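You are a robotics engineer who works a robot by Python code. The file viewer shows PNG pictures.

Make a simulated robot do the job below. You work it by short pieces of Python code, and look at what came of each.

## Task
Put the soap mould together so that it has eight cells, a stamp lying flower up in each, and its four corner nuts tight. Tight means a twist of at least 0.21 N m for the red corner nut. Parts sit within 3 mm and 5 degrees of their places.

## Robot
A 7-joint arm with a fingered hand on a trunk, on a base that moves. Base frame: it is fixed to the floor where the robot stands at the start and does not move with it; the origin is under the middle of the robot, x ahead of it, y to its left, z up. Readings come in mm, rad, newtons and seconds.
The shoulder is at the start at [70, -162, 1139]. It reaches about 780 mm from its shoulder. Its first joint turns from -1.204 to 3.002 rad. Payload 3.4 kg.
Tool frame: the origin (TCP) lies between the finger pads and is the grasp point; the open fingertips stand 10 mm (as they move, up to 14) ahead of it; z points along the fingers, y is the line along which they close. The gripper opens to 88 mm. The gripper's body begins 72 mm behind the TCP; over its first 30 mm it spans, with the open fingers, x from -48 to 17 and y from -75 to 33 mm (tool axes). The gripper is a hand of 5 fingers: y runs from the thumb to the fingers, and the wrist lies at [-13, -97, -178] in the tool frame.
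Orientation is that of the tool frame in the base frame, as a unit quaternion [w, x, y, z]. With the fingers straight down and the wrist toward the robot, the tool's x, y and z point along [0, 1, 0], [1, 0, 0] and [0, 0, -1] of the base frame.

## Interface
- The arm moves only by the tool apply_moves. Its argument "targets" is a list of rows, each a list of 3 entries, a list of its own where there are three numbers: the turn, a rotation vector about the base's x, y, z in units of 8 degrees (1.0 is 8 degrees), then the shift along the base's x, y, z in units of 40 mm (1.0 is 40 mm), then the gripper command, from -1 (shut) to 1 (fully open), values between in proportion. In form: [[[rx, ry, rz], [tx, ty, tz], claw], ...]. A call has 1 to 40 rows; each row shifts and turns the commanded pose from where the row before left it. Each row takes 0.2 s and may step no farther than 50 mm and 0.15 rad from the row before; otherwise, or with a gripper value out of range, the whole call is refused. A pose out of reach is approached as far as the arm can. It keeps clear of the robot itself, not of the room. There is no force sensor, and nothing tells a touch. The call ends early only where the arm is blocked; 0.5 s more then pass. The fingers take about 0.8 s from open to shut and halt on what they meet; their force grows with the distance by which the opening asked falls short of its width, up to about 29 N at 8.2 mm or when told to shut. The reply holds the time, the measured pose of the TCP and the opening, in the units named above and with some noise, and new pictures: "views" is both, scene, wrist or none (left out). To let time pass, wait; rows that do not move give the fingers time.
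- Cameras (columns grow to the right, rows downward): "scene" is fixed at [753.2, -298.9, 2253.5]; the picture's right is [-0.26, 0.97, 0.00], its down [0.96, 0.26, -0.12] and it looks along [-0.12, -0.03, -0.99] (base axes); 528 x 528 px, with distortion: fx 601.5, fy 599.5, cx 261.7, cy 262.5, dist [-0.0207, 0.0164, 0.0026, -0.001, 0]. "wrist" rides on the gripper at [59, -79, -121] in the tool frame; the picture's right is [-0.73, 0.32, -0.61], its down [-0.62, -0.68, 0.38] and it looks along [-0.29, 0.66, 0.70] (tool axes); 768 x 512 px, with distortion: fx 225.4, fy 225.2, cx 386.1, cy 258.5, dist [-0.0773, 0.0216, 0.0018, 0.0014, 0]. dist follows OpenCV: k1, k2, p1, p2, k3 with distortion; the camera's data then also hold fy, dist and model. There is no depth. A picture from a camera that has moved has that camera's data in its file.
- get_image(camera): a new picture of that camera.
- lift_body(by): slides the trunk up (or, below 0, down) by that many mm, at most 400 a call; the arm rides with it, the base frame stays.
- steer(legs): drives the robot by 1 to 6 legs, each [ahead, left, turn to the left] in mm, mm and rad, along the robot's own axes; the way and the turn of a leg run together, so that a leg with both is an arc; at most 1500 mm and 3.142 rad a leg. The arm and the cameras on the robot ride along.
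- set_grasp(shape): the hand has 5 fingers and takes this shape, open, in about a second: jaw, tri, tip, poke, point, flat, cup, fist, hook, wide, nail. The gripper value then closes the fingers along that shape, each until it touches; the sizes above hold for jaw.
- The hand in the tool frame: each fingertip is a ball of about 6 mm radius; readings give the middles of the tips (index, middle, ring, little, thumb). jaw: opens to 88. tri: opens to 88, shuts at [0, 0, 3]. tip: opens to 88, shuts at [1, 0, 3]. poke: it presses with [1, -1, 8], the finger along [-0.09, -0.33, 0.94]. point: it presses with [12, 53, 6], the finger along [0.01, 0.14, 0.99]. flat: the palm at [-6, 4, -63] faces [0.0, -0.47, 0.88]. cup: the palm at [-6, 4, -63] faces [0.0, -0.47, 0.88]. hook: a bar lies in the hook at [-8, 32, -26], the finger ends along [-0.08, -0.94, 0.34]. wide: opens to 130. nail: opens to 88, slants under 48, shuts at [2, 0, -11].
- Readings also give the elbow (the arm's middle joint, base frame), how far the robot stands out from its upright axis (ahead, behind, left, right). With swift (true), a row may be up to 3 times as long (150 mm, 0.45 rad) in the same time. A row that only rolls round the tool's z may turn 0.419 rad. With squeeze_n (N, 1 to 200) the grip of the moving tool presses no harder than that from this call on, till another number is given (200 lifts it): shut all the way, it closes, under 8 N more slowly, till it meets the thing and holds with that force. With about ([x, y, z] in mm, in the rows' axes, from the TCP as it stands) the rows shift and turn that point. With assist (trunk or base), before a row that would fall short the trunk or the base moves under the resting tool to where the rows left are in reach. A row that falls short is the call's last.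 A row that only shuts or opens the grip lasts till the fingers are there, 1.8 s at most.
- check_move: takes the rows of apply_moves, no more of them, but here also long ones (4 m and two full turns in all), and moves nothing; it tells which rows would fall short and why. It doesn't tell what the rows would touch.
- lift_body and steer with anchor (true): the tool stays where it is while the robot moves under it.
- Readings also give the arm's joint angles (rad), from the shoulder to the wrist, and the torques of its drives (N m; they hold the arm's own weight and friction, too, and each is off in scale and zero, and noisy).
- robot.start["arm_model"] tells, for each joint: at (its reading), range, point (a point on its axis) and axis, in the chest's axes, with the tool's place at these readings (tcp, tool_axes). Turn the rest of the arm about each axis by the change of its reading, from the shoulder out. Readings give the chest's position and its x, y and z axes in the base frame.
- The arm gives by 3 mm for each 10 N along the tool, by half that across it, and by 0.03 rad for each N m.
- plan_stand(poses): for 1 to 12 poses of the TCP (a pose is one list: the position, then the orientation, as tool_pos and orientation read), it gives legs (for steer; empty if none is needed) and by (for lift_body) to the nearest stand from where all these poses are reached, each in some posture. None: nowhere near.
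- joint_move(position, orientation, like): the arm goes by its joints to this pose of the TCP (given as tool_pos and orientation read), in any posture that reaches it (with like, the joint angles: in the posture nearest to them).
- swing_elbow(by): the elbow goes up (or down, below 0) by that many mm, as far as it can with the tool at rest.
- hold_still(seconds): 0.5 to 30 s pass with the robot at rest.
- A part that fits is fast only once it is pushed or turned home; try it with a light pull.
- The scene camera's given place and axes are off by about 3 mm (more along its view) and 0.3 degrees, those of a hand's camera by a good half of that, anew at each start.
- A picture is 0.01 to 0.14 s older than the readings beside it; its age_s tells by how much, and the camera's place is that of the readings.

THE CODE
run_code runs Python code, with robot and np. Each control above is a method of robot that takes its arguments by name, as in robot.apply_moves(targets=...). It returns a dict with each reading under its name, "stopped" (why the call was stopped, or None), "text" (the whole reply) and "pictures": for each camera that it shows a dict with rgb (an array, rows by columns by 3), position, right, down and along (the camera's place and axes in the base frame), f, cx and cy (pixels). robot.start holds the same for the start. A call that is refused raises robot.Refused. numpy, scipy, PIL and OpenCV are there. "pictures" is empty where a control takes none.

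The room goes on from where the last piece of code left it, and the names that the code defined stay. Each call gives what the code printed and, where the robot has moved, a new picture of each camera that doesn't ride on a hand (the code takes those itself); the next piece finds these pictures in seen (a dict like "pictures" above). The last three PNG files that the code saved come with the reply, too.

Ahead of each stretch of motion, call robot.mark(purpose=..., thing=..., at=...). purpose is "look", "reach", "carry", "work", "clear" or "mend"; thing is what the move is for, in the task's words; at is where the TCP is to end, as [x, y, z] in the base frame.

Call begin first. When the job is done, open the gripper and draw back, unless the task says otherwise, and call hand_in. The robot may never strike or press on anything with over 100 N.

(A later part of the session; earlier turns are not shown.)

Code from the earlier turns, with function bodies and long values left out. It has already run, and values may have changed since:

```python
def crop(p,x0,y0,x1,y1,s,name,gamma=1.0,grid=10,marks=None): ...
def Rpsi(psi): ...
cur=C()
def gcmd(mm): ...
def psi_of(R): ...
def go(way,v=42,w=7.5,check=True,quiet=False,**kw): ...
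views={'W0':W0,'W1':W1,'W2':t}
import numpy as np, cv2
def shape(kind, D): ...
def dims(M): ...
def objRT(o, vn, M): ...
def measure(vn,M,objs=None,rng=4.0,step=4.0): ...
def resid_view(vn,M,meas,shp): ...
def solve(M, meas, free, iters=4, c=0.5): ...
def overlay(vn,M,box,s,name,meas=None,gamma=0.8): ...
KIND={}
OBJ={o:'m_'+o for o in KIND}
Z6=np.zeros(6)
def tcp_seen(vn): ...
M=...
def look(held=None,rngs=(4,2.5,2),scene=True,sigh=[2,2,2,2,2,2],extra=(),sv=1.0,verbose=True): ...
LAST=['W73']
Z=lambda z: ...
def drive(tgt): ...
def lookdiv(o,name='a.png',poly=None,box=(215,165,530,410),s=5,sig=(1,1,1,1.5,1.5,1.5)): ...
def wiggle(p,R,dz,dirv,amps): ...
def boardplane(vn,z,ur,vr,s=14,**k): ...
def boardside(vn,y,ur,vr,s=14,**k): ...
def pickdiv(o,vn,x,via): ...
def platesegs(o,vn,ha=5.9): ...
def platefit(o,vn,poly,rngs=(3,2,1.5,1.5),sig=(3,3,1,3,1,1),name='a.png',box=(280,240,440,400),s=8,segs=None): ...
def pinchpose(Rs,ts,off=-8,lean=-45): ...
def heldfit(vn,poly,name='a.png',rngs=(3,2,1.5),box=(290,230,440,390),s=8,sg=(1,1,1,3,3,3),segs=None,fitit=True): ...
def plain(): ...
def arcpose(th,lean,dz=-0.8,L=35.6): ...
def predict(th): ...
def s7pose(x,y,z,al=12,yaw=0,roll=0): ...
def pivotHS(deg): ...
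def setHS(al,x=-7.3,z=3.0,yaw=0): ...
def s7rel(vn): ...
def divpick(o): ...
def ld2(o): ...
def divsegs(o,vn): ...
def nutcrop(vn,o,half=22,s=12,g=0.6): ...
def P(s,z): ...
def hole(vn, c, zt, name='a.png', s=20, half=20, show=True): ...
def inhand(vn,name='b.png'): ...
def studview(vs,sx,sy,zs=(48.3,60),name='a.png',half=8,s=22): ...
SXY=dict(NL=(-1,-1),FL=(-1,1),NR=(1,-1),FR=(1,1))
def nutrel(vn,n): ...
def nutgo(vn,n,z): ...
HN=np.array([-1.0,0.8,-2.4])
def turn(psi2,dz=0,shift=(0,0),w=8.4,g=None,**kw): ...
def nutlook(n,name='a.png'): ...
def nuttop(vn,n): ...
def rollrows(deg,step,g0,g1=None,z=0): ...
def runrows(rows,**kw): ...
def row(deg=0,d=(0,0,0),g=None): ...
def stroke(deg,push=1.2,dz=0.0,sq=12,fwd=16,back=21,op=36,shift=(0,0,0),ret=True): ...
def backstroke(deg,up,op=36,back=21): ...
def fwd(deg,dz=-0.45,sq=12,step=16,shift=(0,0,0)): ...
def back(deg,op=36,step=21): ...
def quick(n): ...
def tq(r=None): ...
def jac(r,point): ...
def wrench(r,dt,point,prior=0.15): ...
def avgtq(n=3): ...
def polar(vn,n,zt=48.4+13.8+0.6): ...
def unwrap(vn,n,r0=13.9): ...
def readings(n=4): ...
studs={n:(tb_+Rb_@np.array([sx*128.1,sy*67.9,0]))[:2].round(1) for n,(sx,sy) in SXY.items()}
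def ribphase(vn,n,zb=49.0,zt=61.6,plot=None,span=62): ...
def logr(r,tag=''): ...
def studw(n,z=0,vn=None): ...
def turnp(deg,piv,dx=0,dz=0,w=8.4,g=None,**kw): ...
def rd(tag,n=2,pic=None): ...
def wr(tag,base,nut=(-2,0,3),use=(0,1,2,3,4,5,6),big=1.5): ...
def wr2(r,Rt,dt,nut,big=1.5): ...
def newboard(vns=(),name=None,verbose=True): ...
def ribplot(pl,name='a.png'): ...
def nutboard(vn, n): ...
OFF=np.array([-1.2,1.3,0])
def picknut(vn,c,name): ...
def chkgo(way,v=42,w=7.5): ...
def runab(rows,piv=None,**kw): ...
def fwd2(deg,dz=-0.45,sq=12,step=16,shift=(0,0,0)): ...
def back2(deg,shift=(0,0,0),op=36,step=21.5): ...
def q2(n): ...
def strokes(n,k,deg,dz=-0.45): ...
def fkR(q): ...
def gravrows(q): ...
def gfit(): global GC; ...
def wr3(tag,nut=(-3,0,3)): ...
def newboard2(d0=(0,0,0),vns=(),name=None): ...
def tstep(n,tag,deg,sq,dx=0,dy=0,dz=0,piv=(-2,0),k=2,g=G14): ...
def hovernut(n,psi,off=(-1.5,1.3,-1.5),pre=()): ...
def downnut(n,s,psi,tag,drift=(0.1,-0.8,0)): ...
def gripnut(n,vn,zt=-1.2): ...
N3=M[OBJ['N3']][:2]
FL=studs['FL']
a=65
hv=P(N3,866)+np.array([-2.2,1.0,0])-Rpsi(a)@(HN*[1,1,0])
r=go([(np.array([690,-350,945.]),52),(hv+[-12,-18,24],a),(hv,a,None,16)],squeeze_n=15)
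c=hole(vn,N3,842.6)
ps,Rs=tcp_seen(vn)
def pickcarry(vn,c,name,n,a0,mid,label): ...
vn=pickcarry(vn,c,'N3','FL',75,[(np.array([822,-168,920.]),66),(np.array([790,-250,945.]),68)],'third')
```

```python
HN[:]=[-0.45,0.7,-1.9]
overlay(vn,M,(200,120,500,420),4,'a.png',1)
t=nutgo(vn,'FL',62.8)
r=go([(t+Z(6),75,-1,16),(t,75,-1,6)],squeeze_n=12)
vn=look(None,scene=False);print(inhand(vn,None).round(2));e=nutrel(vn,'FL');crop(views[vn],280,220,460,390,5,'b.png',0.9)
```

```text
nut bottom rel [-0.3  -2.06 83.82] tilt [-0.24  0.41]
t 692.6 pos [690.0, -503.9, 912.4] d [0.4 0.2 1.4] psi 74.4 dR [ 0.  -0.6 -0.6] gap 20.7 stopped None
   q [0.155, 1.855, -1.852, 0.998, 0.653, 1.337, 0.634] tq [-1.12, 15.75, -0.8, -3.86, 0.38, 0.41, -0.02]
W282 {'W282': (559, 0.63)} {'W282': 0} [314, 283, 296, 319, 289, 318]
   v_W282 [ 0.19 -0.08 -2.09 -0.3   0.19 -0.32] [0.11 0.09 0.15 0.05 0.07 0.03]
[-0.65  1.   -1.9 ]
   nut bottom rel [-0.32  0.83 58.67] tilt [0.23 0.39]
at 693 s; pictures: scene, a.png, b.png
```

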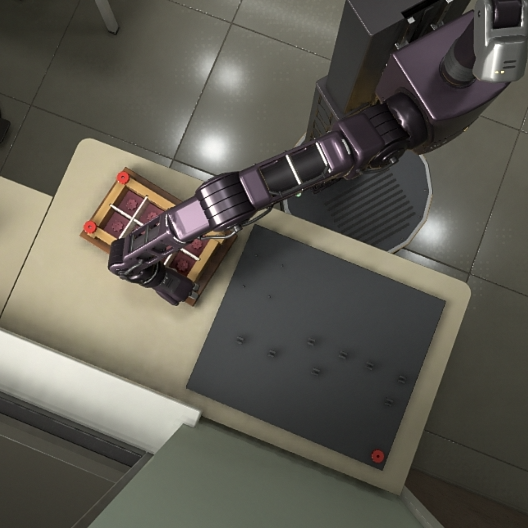

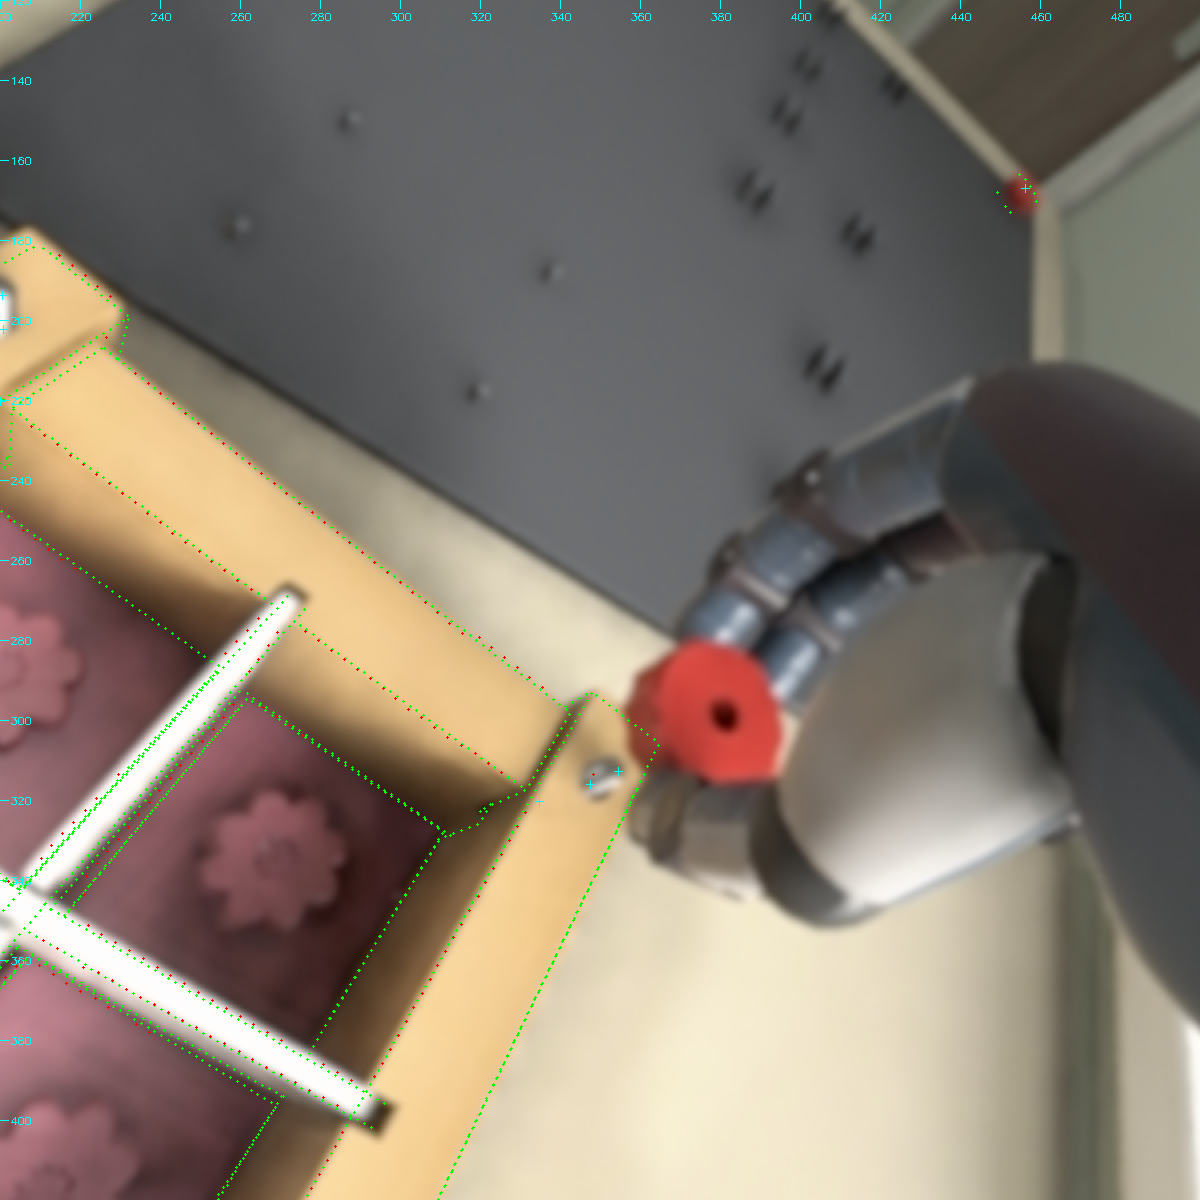

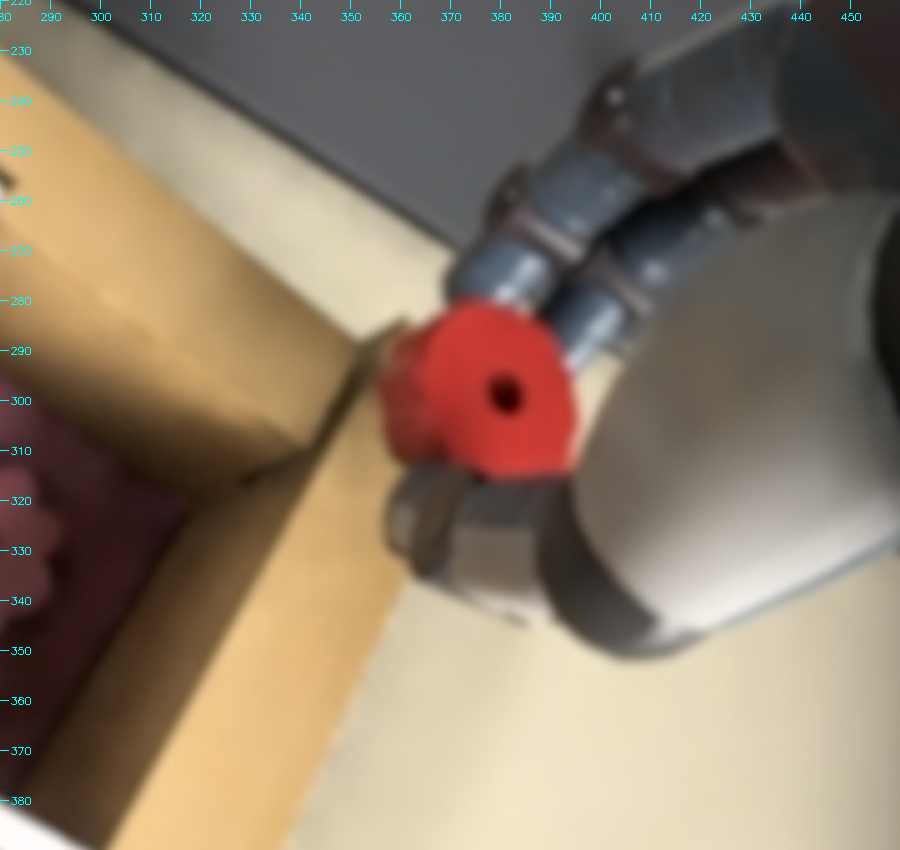

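```python
def refit(vn,sig=(1.5,1.5,1.5,.3,.3,.6),starts=((0,0,0,0,0,0),(0,0,1.5,0,0,-0.5),(0,0,-1.5,0,0,-0.5),(1,0,0,0,0,0.5),(-1,0,0,0,0,-0.8),(0,1,0,0,0,-0.4),(0,-1,0,0,0,-0.4)),verbose=True):
    shp_={kk:shape(kk,dims(M))[1] for kk in set(KIND.values())};res=[]
    for s0 in starts:
        M['v_'+vn][:]=s0
        for rng in (4,2.5,2,1.5):
            me={vn:measure(vn,M,rng=rng)};SD,st=solve(M,me,{'v_'+vn:(list(sig),Z6)},iters=3,c=max(0.35,rng/6))
        rr=resid_view(vn,M,me[vn],shp_);sc=np.exp(-0.5*(rr/0.5)**2).sum();res.append((sc,M['v_'+vn].copy(),st[vn]))
        if verbose: print('  ',round(sc),M['v_'+vn].round(2),st[vn])
    M['v_'+vn][:]=max(res,key=lambda x:x[0])[1]
for v in ('W281','W282'):
    refit(v);nutrel(v,'FL');print(views[v]['cmd'][0].round(1),tcp_seen(v)[0].round(1),views[v]['tool'][0])
overlay('W282',M,(0,100,420,512),3,'a.png',1)
```

```text
275 [ 1.12 -1.22  1.04  0.24  0.06 -1.01] (482, 0.68)
   292 [ 0.49 -1.01  1.14  0.36  0.23 -0.58] (468, 0.58)
   253 [ 2.12 -0.19 -0.83 -0.37  0.29 -1.24] (449, 0.71)
   264 [ 1.36 -2.5   2.03  1.07  0.02 -0.54] (442, 0.65)
   291 [ 0.51 -1.03  1.14  0.36  0.23 -0.6 ] (466, 0.58)
   255 [ 2.4   0.04 -1.23 -0.49  0.41 -1.25] (453, 0.75)
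   289 [ 0.67 -1.02  1.09  0.31  0.22 -0.66] (471, 0.58)
   nut bottom rel [ 0.12 -1.47 83.63] tilt [-0.37  0.26]
[ 687.7 -503.2  932. ] [ 689.3 -504.2  935.3] [ 688.9 -502.3  934.2]
   318 [ 0.26 -0.07 -2.17 -0.34  0.21 -0.36] (487, 0.48)
   285 [ 0.92 -0.52  0.91 -0.08 -0.03 -1.17] (495, 0.66)
   321 [ 0.25 -0.88 -0.38  0.68  0.29 -0.28] (525, 0.5)
   233 [ 0.84 -1.55  3.13  0.31 -0.99 -0.75] (430, 0.77)
   284 [ 0.87 -0.53  0.96 -0.06 -0.02 -1.15] (495, 0.64)
   286 [ 1.71 -0.45 -0.25 -0.32  0.08 -1.43] (522, 0.72)
   315 [ 0.28 -0.06 -2.21 -0.36  0.22 -0.36] (500, 0.55)
   nut bottom rel [-0.18  0.89 59.56] tilt [-0.69  0.  ]
[ 689.6 -504.1  911. ] [ 691.7 -504.7  911.2] [ 690.  -503.9  912.4]
at 693 s; pictures: a.png
```

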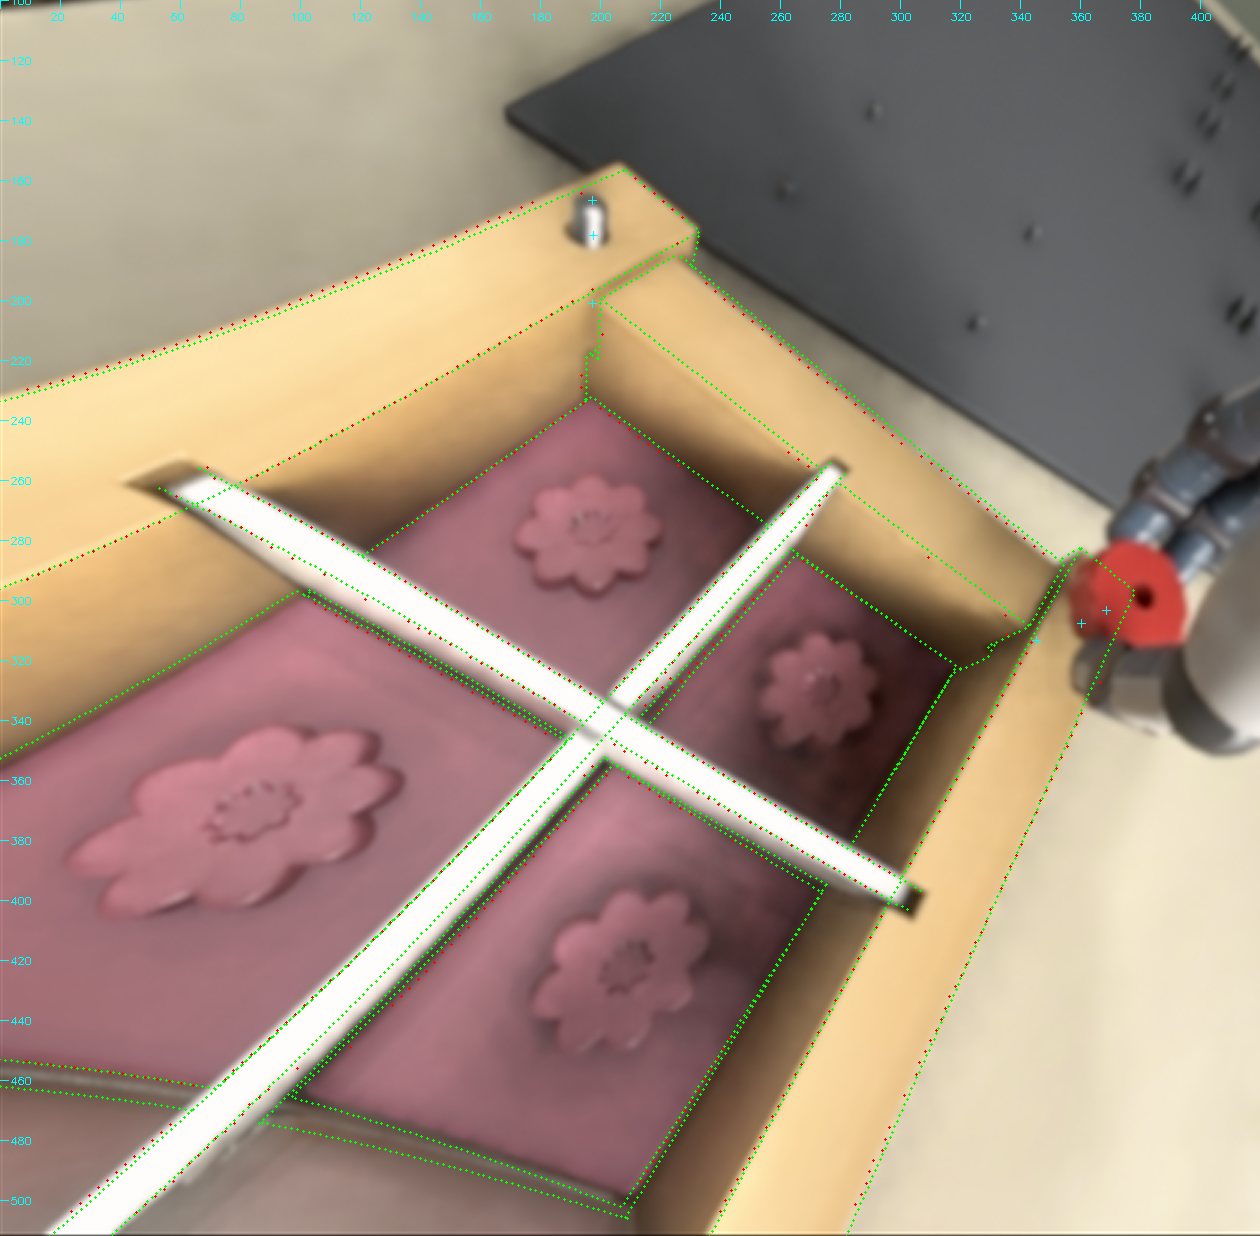

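```python
Rb_,tb_=objRT('board',vn,M)
t=cur.p+Rb_@np.array([0.1,-0.5,0])
rd('pre3',1);wr3('pre3')
r=go([(t-Z(0.5),75,-1,5),(t-Z(5.5),75,-1,1.7)],squeeze_n=12)
vn,e=nutlook('FL','b.png');rd('on3',1);wr3('on3');wr('on3','pre3');print(nuttop(vn,'FL'))
```

```text
pre3 dpsi -0.63 tq [-1.12, 15.75, -0.8, -3.86, 0.38, 0.41, -0.02] tips [[8.3, 16.0], [-6.6, 16.2], [-0.7, -17.5]]
pre3 Fx,Fy,T [[-0.43, -0.2, -0.03]] mean T -0.031
t 693.7 pos [690.6, -502.3, 907.5] d [1.5 1.8 2. ] psi 74.4 dR [-0.1 -0.6 -0.6] gap 20.9 stopped None
   q [0.157, 1.841, -1.855, 0.993, 0.656, 1.33, 0.628] tq [-0.91, 15.54, -0.88, -4.1, 0.42, 0.54, 0.0]
   nut bottom rel [-0.65  0.45 53.61] tilt [0.29 0.72]
   W283 v [ 0.26 -0.52 -1.94 -0.4   0.04 -0.44] hole in hand [-0.72  0.81 -1.9 ] psi seen-cmd -0.92 cmd-seen [-2.2  -0.21  0.19] [[8.3, 16.0, 3.7], [-6.8, 15.9, 3.6], [-0.7, -17.5, 2.4]]
on3 dpsi -0.63 tq [-0.91, 15.54, -0.88, -4.1, 0.42, 0.54, 0.0] tips [[8.3, 16.0], [-6.8, 15.9], [-0.7, -17.5]]
on3 Fx,Fy,T [[-0.18, 0.5, -0.02]] mean T -0.022
on3 F [ 0.2  0.4 -0.5] T 0.007 +- 0.039 res [-0.13  0.29  0.19  0.3  -0.   -0.01 -0.  ]
(np.float64(54.79), -0.06)
at 694 s; pictures: scene, b.png
```

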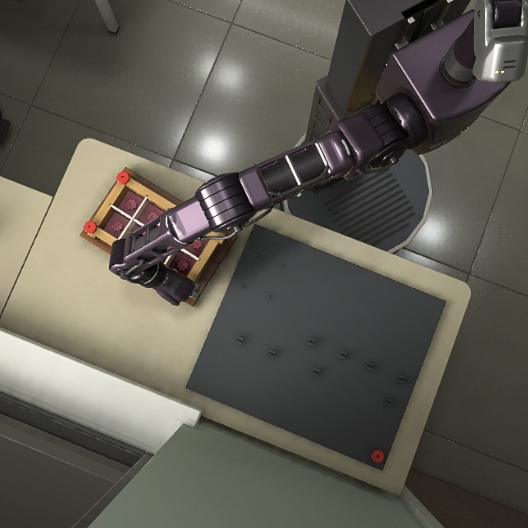

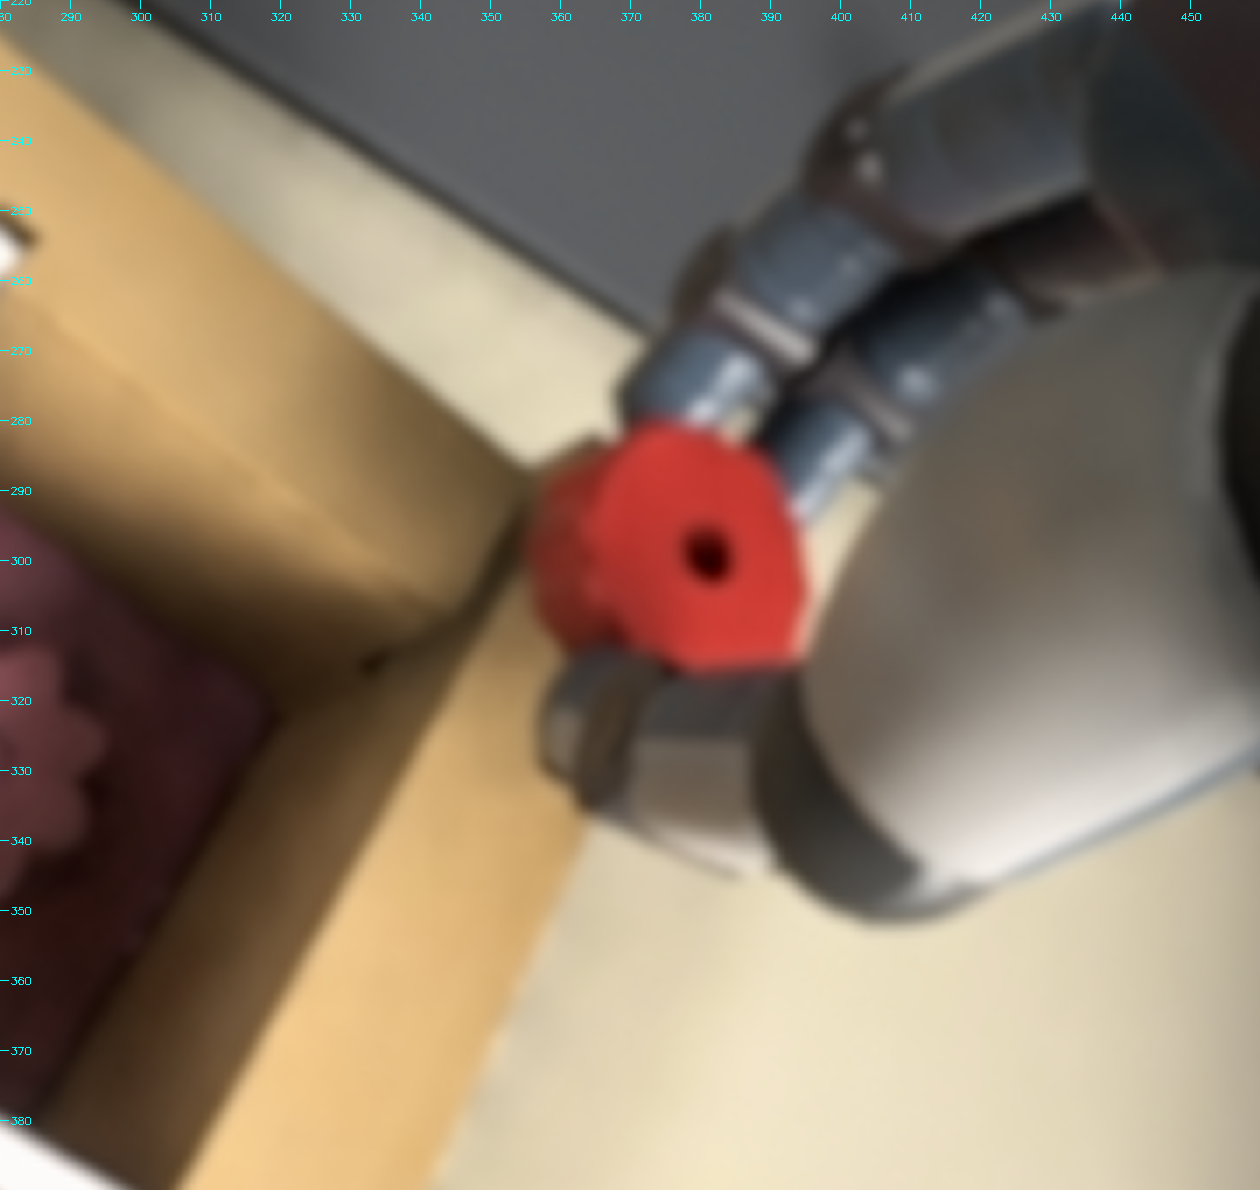

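```python
def refitw(vn,objs=('A','B','L1','L2','board'),sig=(1.5,1.5,1.5,.15,.15,.5),starts=((0,0,0,0,0,-0.4),(0,0,1.5,0,0,-0.7),(0,0,-1.5,0,0,-0.4),(1,0,0,0,0,-1)),verbose=True):
    shp_={kk:shape(kk,dims(M))[1] for kk in set(KIND.values())};res=[]
    for s0 in starts:
        M['v_'+vn][:]=s0
        for rng in (4,2.5,2):
            me={vn:measure(vn,M,rng=rng,objs=list(objs))};SD,st=solve(M,me,{'v_'+vn:(list(sig),Z6)},iters=3,c=max(0.5,rng/5))
        rr=resid_view(vn,M,me[vn],shp_);sc=np.exp(-0.5*(rr/0.7)**2).sum();res.append((sc,M['v_'+vn].copy(),st[vn]))
        if verbose: print('  ',round(sc),M['v_'+vn].round(2),st[vn])
    M['v_'+vn][:]=max(res,key=lambda x:x[0])[1]
robot.mark(purpose='work',thing='red corner nut (far left): screw on',at=[float(cur.p[0]),float(cur.p[1]),float(cur.p[2]-4.4)])
r=go([(cur.p-Z(4.4),75,-1,1.5)],squeeze_n=12)
vn,e=nutlook('FL',None);rd('on4',1);wr3('on4');wr('on4','pre3')
for v in ('W281','W282','W283',vn):
    refitw(v);nutrel(v,'FL');print(v,views[v]['cmd'][0].round(1),tcp_seen(v)[0].round(1),views[v]['tool'][0],nuttop(v,'FL'))
```

```text
t 694.4 pos [691.5, -504.0, 903.9] d [2.4 0.1 2.8] psi 74.4 dR [-0.1 -0.7 -0.6] gap 20.8 stopped None
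   q [0.161, 1.834, -1.862, 0.988, 0.661, 1.328, 0.623] tq [-0.92, 14.37, -1.03, -3.28, 0.31, 0.4, -0.01]
   nut bottom rel [ 0.16 -0.9  53.99] tilt [-0.5   0.54]
   W284 v [ 0.17 -0.92  0.83  0.34 -0.02 -0.32] hole in hand [-0.46  0.75 -1.9 ] psi seen-cmd -0.85 cmd-seen [-0.67  0.34 -4.59] [[8.3, 16.0, 3.7], [-6.8, 15.9, 3.6], [-0.7, -17.5, 2.4]]
on4 dpsi -0.63 tq [-0.92, 14.37, -1.03, -3.28, 0.31, 0.4, -0.01] tips [[8.3, 16.0], [-6.8, 15.9], [-0.7, -17.5]]
on4 Fx,Fy,T [[-0.18, -0.49, -0.03]] mean T -0.025
on4 F [0.4 0.7 1.8] T 0.006 +- 0.039 res [-0.14  0.32  0.29 -0.08 -0.01  0.    0.  ]
   235 [ 0.76  1.62 -2.21 -0.27 -0.14 -0.34] (272, 0.38)
   123 [-0.81  0.52  0.99 -0.07  0.07 -0.02] (143, 0.18)
   235 [ 0.76  1.61 -2.21 -0.27 -0.14 -0.34] (273, 0.38)
   238 [ 0.76  1.63 -2.23 -0.27 -0.14 -0.33] (275, 0.39)
   nut bottom rel [-2.34 -1.48 80.92] tilt [0.13 0.79]
W281 [ 687.7 -503.2  932. ] [ 689.9 -501.7  932.6] [ 688.9 -502.3  934.2] (np.float64(82.42), -2.78)
   228 [ 0.4   2.08 -1.74 -0.37 -0.11 -0.32] (266, 0.42)
   232 [ 0.4   2.08 -1.75 -0.37 -0.1  -0.32] (269, 0.4)
   231 [ 0.4   2.1  -1.76 -0.37 -0.1  -0.32] (268, 0.4)
   231 [ 0.4   2.1  -1.76 -0.37 -0.11 -0.32] (268, 0.4)
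   nut bottom rel [-2.47  0.59 59.19] tilt [0.21 0.68]
W282 [ 689.6 -504.1  911. ] [ 692.  -502.2  910.9] [ 690.  -503.9  912.4] (np.float64(62.33), -1.17)
   230 [ 0.63  1.82 -1.81 -0.42 -0.12 -0.37] (270, 0.43)
   228 [ 0.66  1.79 -1.79 -0.42 -0.12 -0.4 ] (265, 0.43)
   231 [ 0.64  1.82 -1.81 -0.42 -0.12 -0.38] (271, 0.42)
   231 [ 0.64  1.82 -1.81 -0.42 -0.12 -0.38] (271, 0.42)
   nut bottom rel [-3.05  0.27 53.83] tilt [0.27 0.87]
W283 [ 689.1 -504.1  905.5] [ 691.8 -501.5  905.5] [ 690.6 -502.3  907.5] (np.float64(57.14), -1.66)
   230 [ 1.82  1.81 -3.25 -0.43 -0.16 -0.35] (275, 0.45)
   217 [ 1.63  1.91 -3.17 -0.3  -0.12 -0.18] (262, 0.4)
   229 [ 1.82  1.83 -3.27 -0.43 -0.15 -0.34] (273, 0.45)
   230 [ 1.82  1.8  -3.24 -0.43 -0.16 -0.36] (275, 0.46)
   nut bottom rel [-2.46  0.1  50.59] tilt [0.2  0.89]
W284 [ 689.1 -504.1  901.1] [ 691.4 -502.   902.3] [ 691.5 -504.   903.9] (np.float64(52.95), -1.6)
at 694 s; pictures: scene
```

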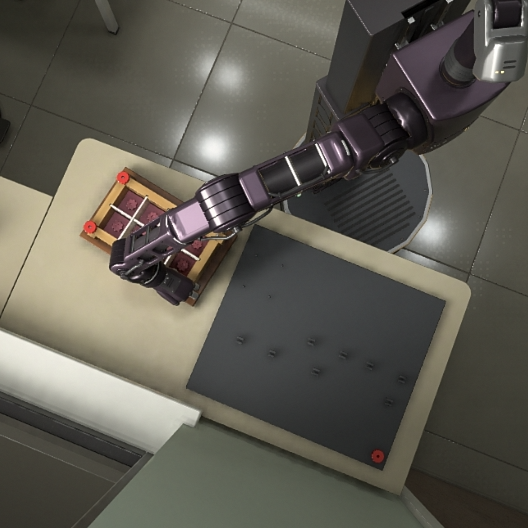

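```python
for k in ('A','B','L1','L2','LD','D1','D2','D3'): print(k,M['b_'+k].round(2))
import copy
Msave={k:v.copy() for k,v in M.items() if isinstance(v,np.ndarray)}
def partfit(vns,parts,sigp=(1,1,1.5,0.4,1,1),rngs=(3,2,1.5,1.5)):
    fr={OBJ[p]:(list(sigp),M[OBJ[p]].copy()) for p in parts}
    for v in vns:
        if v[0]=='W': fr['v_'+v]=([1.2,1.2,1.2,.15,.15,.4],Z6)
    for rng in rngs:
        me={v:measure(v,M,rng=rng if v[0]=='W' else 1.2) for v in vns};SD,st=solve(M,me,fr,iters=3,c=max(0.4,rng/5))
    print(st)
    for k in fr: print('  ',k,M[k].round(2),(M[k]-fr[k][1]).round(2) if k[0]=='b' else '',SD[k].round(2))
for v in ('W281','W282','W283'): M['v_'+v][:]=[0.3,0,-0.5,0,0,-0.3]
partfit(['W273','W274','W279','W281','W282','W283','S278'],['A','B','L1','L2','LD','D1','D2','D3'])
overlay('W282',M,(0,100,420,512),3,'a.png',1)
```

```text
A [-128.66    0.06    1.02   89.97    0.05   -0.05]
B [128.16   0.19   0.89 -89.59  -0.19   0.03]
L1 [ -1.03 -68.65   1.2  179.97   0.19   0.12]
L2 [ 0.16 68.22  0.96  0.09 -0.32  0.04]
LD [ 0.    0.25  3.93  0.13 -0.03 -0.01]
D1 [60.28  0.25  3.98 90.16  0.51 -0.07]
D2 [ 0.03  0.25  4.07 89.77  0.12  0.1 ]
D3 [-59.76   0.25   3.66  89.83   0.3    0.09]
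{'W273': (1117, 0.23), 'W274': (280, 0.23), 'W279': (441, 0.19), 'W281': (561, 0.3), 'W282': (638, 0.27), 'W283': (644, 0.28), 'S278': (595, 0.22)}
   b_A [-128.5    -0.2     1.59   90.27    0.32    0.15] [ 0.16 -0.27  0.56  0.3   0.26  0.2 ] [0.15 0.16 0.13 0.13 0.19 0.19]
   b_B [127.68  -0.34   1.45 -89.82  -0.18  -0.02] [-0.49 -0.52  0.56 -0.23  0.01 -0.06] [0.44 0.39 0.43 0.14 0.5  0.5 ]
   b_L1 [  0.03 -68.2    3.38 179.88   0.33  -0.72] [ 1.06  0.45  2.19 -0.09  0.13 -0.85] [0.15 0.08 0.13 0.03 0.09 0.07]
   b_L2 [ 0.46 67.78  2.72  0.12 -0.68  0.99] [ 0.3  -0.44  1.76  0.02 -0.36  0.95] [0.35 0.36 0.24 0.07 0.41 0.17]
   b_LD [-0.39 -0.22  4.92  0.03 -0.23  0.44] [-0.39 -0.48  0.99 -0.1  -0.19  0.45] [0.4  0.08 0.25 0.04 0.1  0.2 ]
   b_D1 [59.67  0.25  4.16 90.06  0.75  0.01] [-0.61 -0.    0.17 -0.1   0.24  0.08] [0.18 1.   0.37 0.1  0.22 0.47]
   b_D2 [-0.77  0.25  4.12 90.06  1.31  0.2 ] [-0.8   0.    0.06  0.29  1.2   0.1 ] [0.09 1.   0.25 0.13 0.2  0.3 ]
   b_D3 [-60.94   0.25   3.64  89.83   0.62  -0.27] [-1.18  0.   -0.02  0.    0.33 -0.36] [0.07 1.   0.17 0.05 0.1  0.21]
   v_W273 [-0.14  0.39  0.18  0.07  0.18 -0.14]  [0.2  0.18 0.19 0.06 0.07 0.03]
   v_W274 [ 1.31 -0.23  1.03  0.18 -0.13 -0.32]  [0.25 0.3  0.38 0.1  0.1  0.07]
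   v_W279 [ 1.03  0.65  1.16  0.14  0.1  -0.29]  [0.17 0.21 0.26 0.08 0.09 0.06]
   v_W281 [ 0.65  0.15  0.09  0.07 -0.01 -0.27]  [0.19 0.17 0.22 0.07 0.1  0.05]
   v_W282 [ 0.06  0.28  1.08  0.14 -0.11 -0.31]  [0.14 0.14 0.19 0.07 0.08 0.04]
   v_W283 [ 0.38 -0.13  1.01  0.12 -0.04 -0.38]  [0.14 0.13 0.19 0.07 0.09 0.04]
at 694 s; pictures: a.png
```

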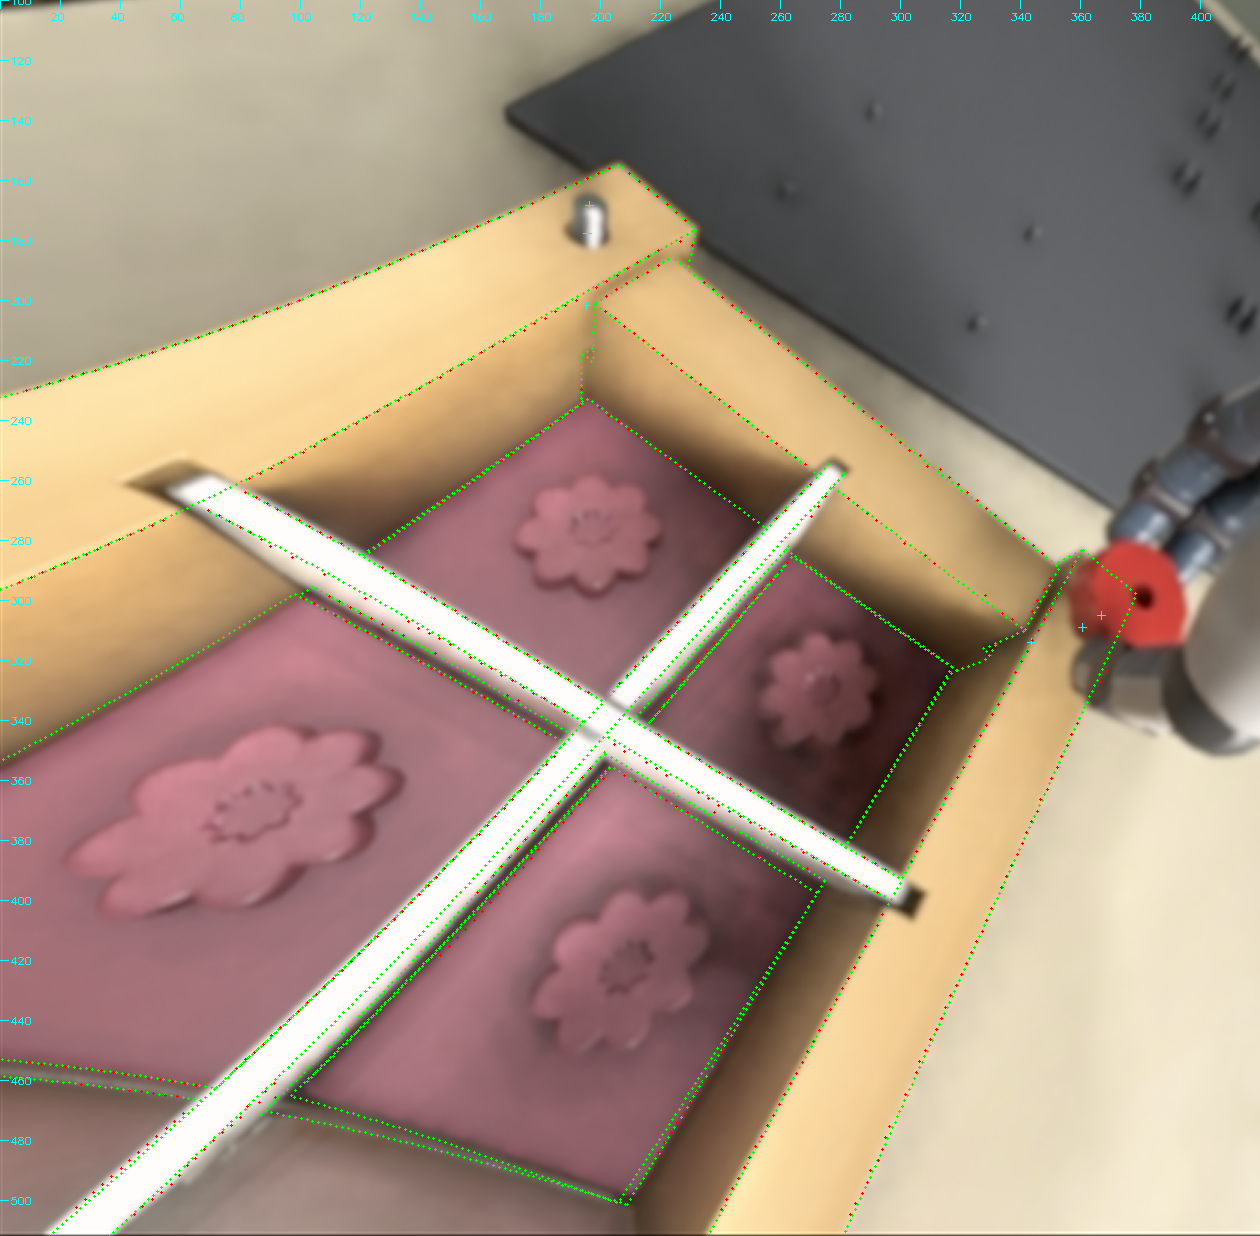

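```python
refit('W284',sig=(1.5,1.5,1.5,.15,.15,.4),starts=((0,0,0,0,0,-0.3),(0,0,1.5,0,0,-0.3),(0,0,-1.5,0,0,-0.3)))
for v in ('W281','W282','W283','W284'): nutrel(v,'FL');print(v,nuttop(v,'FL'))
PV=np.array([-1.0,0.0,0])
r=turnp(-25,PV,dz=-0.1,g=-1,squeeze_n=12,quiet=True)
r=runab(rollrows(-70,14,-1),squeeze_n=12)
vn,s,z=q2('FL');rd('c1',1);wr3('c1')
crop(views[vn],280,220,460,390,5,'b.png',0.9)
```

```text
512 [ 1.54 -0.1  -0.54  0.02 -0.04 -0.34] (640, 0.3)
   509 [ 1.55 -0.11 -0.53  0.02 -0.04 -0.34] (635, 0.3)
   514 [ 1.55 -0.11 -0.54  0.02 -0.04 -0.34] (642, 0.3)
   nut bottom rel [-1.1  -1.26 82.91] tilt [-0.16  0.58]
W281 (np.float64(83.39), -1.78)
   nut bottom rel [-0.96  0.7  61.63] tilt [-0.29  0.55]
W282 (np.float64(63.3), -0.08)
   nut bottom rel [-1.42  0.44 56.19] tilt [-0.23  0.64]
W283 (np.float64(57.98), -0.42)
   nut bottom rel [-0.81  0.24 52.88] tilt [-0.2   0.65]
W284 (np.float64(53.73), -0.4)
t 696.8 pos [690.6, -503.1, 903.3] d [0.2 0.3 2.3] psi -20.9 dR [-0.1  0.2 -0.9] gap 20.4 stopped None
   q [0.112, 2.145, -1.686, 1.85, 2.382, 0.4, 0.305] tq [-1.52, 12.91, 0.08, -2.29, 0.02, 0.45, 0.06]
     W285 stud in tool [-0.24  0.15] tcp z 51.8 nut z 52.67 0.07 hole [-1.05  1.04] dpsi -0.94 tq [0.02, 0.45, 0.06] [[8.1, 15.0], [-6.4, 15.3], [-0.6, -18.2]]
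c1 dpsi -0.94 tq [-1.52, 12.91, 0.08, -2.29, 0.02, 0.45, 0.06] tips [[8.1, 15.0], [-6.4, 15.3], [-0.6, -18.2]]
c1 Fx,Fy,T [[1.65, -1.2, -0.0]] mean T -0.002
at 697 s; pictures: scene, b.png
```

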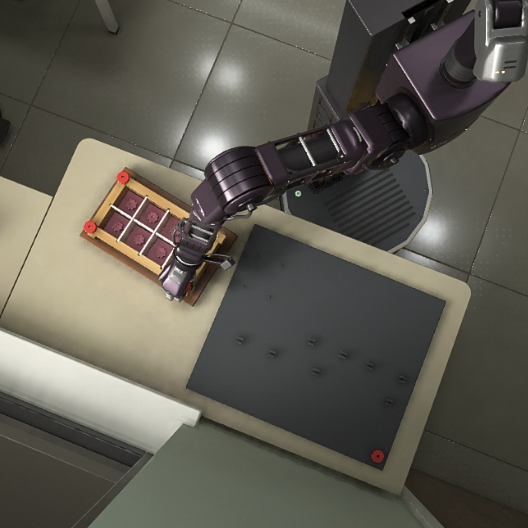

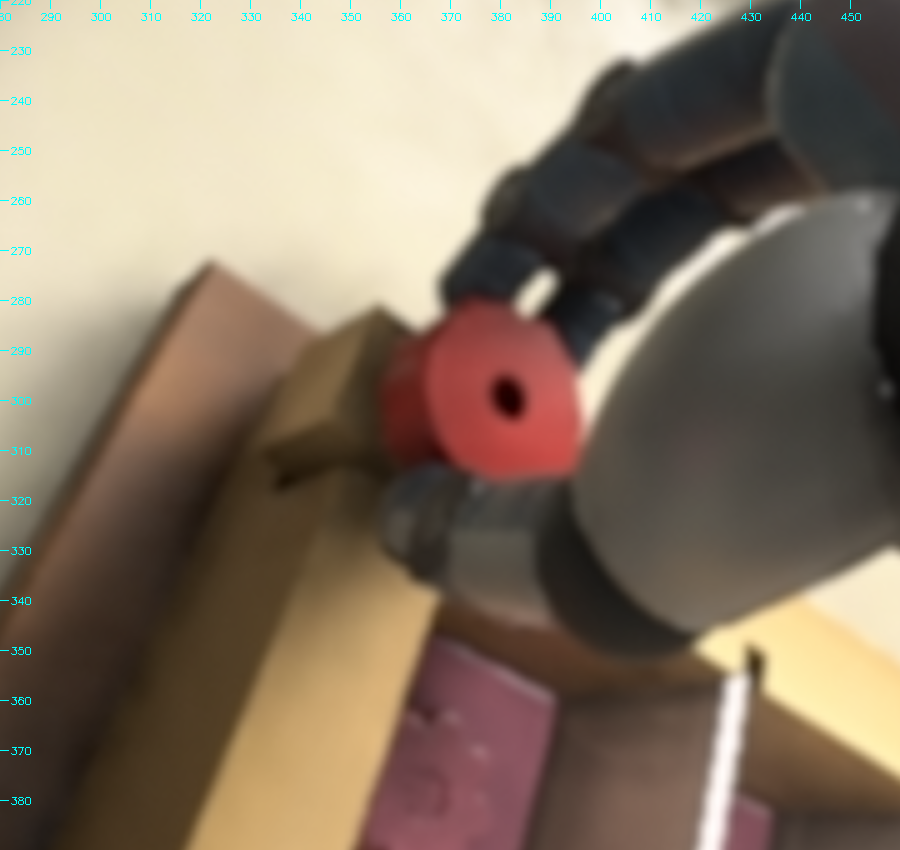

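```python
def wallz(vn,w,sx):
    # fit this view and the long wall's tilt about its right end
    k=OBJ[w];fr={k:([0.3,0.3,1.5,0.1,0.3,0.7],M[k].copy()),'v_'+vn:([1.2,1.2,1.2,.15,.15,.4],Z6)}
    for rng in (3,2,1.5):
        me={vn:measure(vn,M,rng=rng)};SD,st=solve(M,me,fr,iters=3,c=0.4)
    Rw,tw=objRT(w,vn,M);Rb_,tb_=objRT('board',vn,M);out=[]
    for x in (-128,128):
        p=Rb_.T@(tw+Rw@np.array([x,0,0])-tb_);out.append((round(p[0]),round(p[2],2)))
    print('      wall',w,sorted(out),st[vn]);return out
r=runab([row(-8,(0,0,-0.5),-1)]+rollrows(-87,15,-1),squeeze_n=12)
vn,s,z=q2('FL');wallz(vn,'L2',-1);print(cur.r['joint angles'])
crop(views[vn],280,220,460,390,5,'a.png',0.9)
r=back2(190,shift=Z(0.8));vn,s,z=q2('FL');wallz(vn,'L2',-1);print(nuttop(vn,'FL'))
crop(views[vn],280,220,460,390,5,'b.png',0.9)
```

```text
t 698.7 pos [691.5, -502.6, 902.2] d [0.5 2.2 1.7] psi -115.7 dR [-0.   0.5 -0.7] gap 20.4 stopped None
   q [-0.946, 2.29, -1.028, 1.571, 2.805, -0.511, 1.909] tq [5.38, 7.49, -2.35, -3.0, 0.23, 0.54, 0.08]
     W286 stud in tool [ 0.15 -0.13] tcp z 51.0 nut z 53.67 0.19 hole [-1.71  1.98] dpsi 0.11 tq [0.23, 0.54, 0.08] [[8.1, 15.0], [-7.5, 16.2], [0.5, -16.7]]
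      wall L2 [(-128, np.float64(4.78)), (128, np.float64(1.31))] (300, 0.31)
[-0.946, 2.29, -1.028, 1.571, 2.805, -0.511, 1.909]
t 702.2 pos [691.7, -503.5, 903.3] d [2.6 0.6 2. ] psi 74.4 dR [-0.2 -0.3 -0.6] gap 32.8 stopped None
   q [-0.159, 1.82, -1.719, 0.99, 0.831, 1.395, 0.559] tq [-1.38, 15.46, -1.61, -3.98, 0.39, 0.57, 0.07]
     W287 stud in tool [-0.36 -0.99] tcp z 51.9 nut z 52.95 -0.39 hole [-0.83  0.29] dpsi -0.66 tq [0.39, 0.57, 0.07] [[6.6, 21.5], [-7.2, 22.3], [0.0, -23.5]]
      wall L2 [(-128, np.float64(4.29)), (128, np.float64(0.26))] (687, 0.38)
(np.float64(53.4), -0.36)
at 702 s; pictures: scene, a.png, b.png
```

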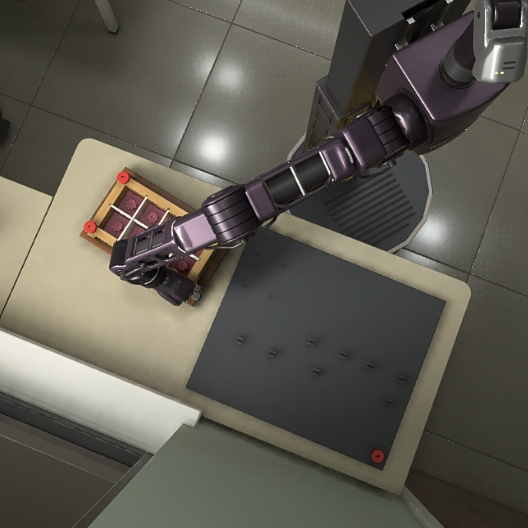

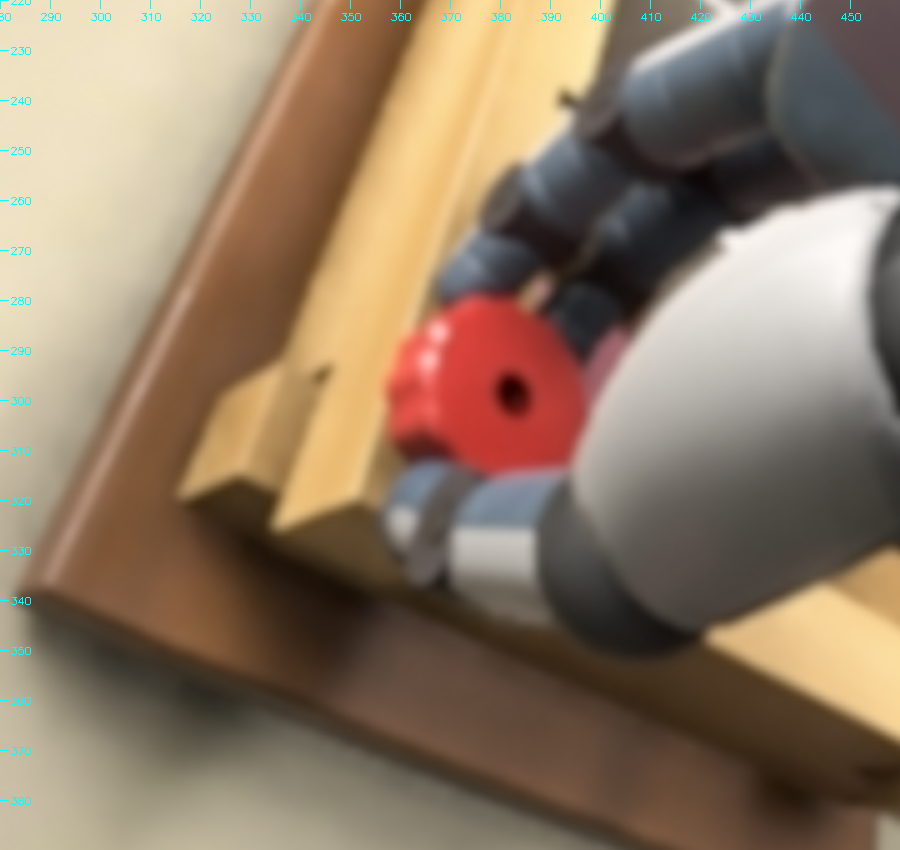

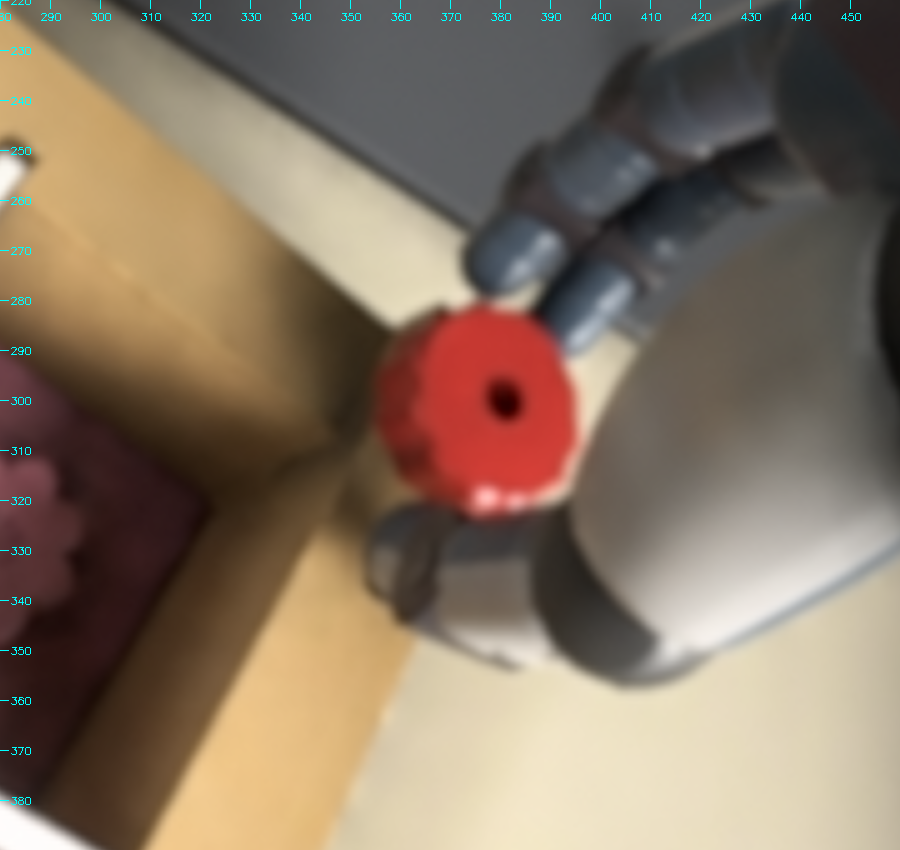

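```python
Rb_,tb_=objRT('board',vn,M)
r=fwd2(190,dz=-0.7,shift=cur.R@np.array([0.4,-0.6,0]));vn,s,z=q2('FL');wallz(vn,'L2',-1);print(nuttop(vn,'FL'));rd('c2',1);wr3('c2')
r=back2(186);vn,s,z=q2('FL');wallz(vn,'L2',-1);print(nuttop(vn,'FL'))
r=fwd2(186,dz=-0.5);vn,s,z=q2('FL');wallz(vn,'L2',-1);print(nuttop(vn,'FL'));rd('c3',1);wr3('c3')
crop(views[vn],280,220,460,390,5,'a.png',0.9)
```

```text
t 706.1 pos [691.7, -502.0, 901.7] d [1.3 3.2 1.1] psi -115.8 dR [-0.   0.5 -0.8] gap 22.2 stopped None
   q [-0.932, 2.29, -1.033, 1.576, 2.786, -0.513, 1.925] tq [4.57, 8.69, -4.34, -3.64, -0.29, 0.26, 0.08]
     W288 stud in tool [0.43 1.03] tcp z 50.6 nut z 52.78 0.8 hole [-1.65  2.45] dpsi -0.69 tq [-0.29, 0.26, 0.08] [[7.0, 16.1], [-7.1, 16.4], [-0.1, -16.9]]
      wall L2 [(-128, np.float64(5.4)), (128, np.float64(-0.2))] (291, 0.39)
(np.float64(52.97), 1.0)
c2 dpsi -0.77 tq [4.57, 8.69, -4.34, -3.64, -0.29, 0.26, 0.08] tips [[7.0, 16.1], [-7.1, 16.4], [-0.1, -16.9]]
c2 Fx,Fy,T [[2.23, 1.01, -0.02]] mean T -0.022
t 709.2 pos [689.3, -503.4, 902.6] d [0.7 1.1 2. ] psi 70.4 dR [ 0.3 -0.2 -0.6] gap 30.9 stopped None
   q [-0.225, 1.822, -1.709, 1.023, 0.92, 1.386, 0.562] tq [-1.4, 16.02, -1.72, -3.35, 0.39, 0.43, 0.07]
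     W289 stud in tool [-1.29  0.9 ] tcp z 50.2 nut z 51.93 -0.75 hole [-1.85  2.93] dpsi -0.91 tq [0.39, 0.43, 0.07] [[6.0, 21.1], [-7.3, 21.7], [-0.3, -20.7]]
      wall L2 [(-128, np.float64(3.02)), (128, np.float64(-2.36))] (657, 0.26)
(np.float64(51.74), -0.83)
t 713.8 pos [691.7, -503.7, 901.7] d [1.3 1.5 1.6] psi -115.7 dR [ 0.3  0.3 -0.7] gap 18.9 stopped None
   q [-0.935, 2.281, -1.033, 1.567, 2.803, -0.51, 1.906] tq [3.79, 6.97, -5.99, -3.47, -0.55, -0.04, 0.12]
     W290 stud in tool [-0.48  0.71] tcp z 50.2 nut z 52.13 0.64 hole [-2.32  2.01] dpsi -0.53 tq [-0.55, -0.04, 0.12] [[7.8, 15.3], [-8.4, 16.1], [-0.9, -17.6]]
      wall L2 [(-128, np.float64(3.73)), (128, np.float64(-0.17))] (299, 0.35)
(np.float64(52.74), 0.85)
c3 dpsi -0.65 tq [3.79, 6.97, -5.99, -3.47, -0.55, -0.04, 0.12] tips [[7.8, 15.3], [-8.4, 16.1], [-0.9, -17.6]]
c3 Fx,Fy,T [[1.89, 4.76, 0.0]] mean T 0.004
at 714 s; pictures: scene, a.png
```

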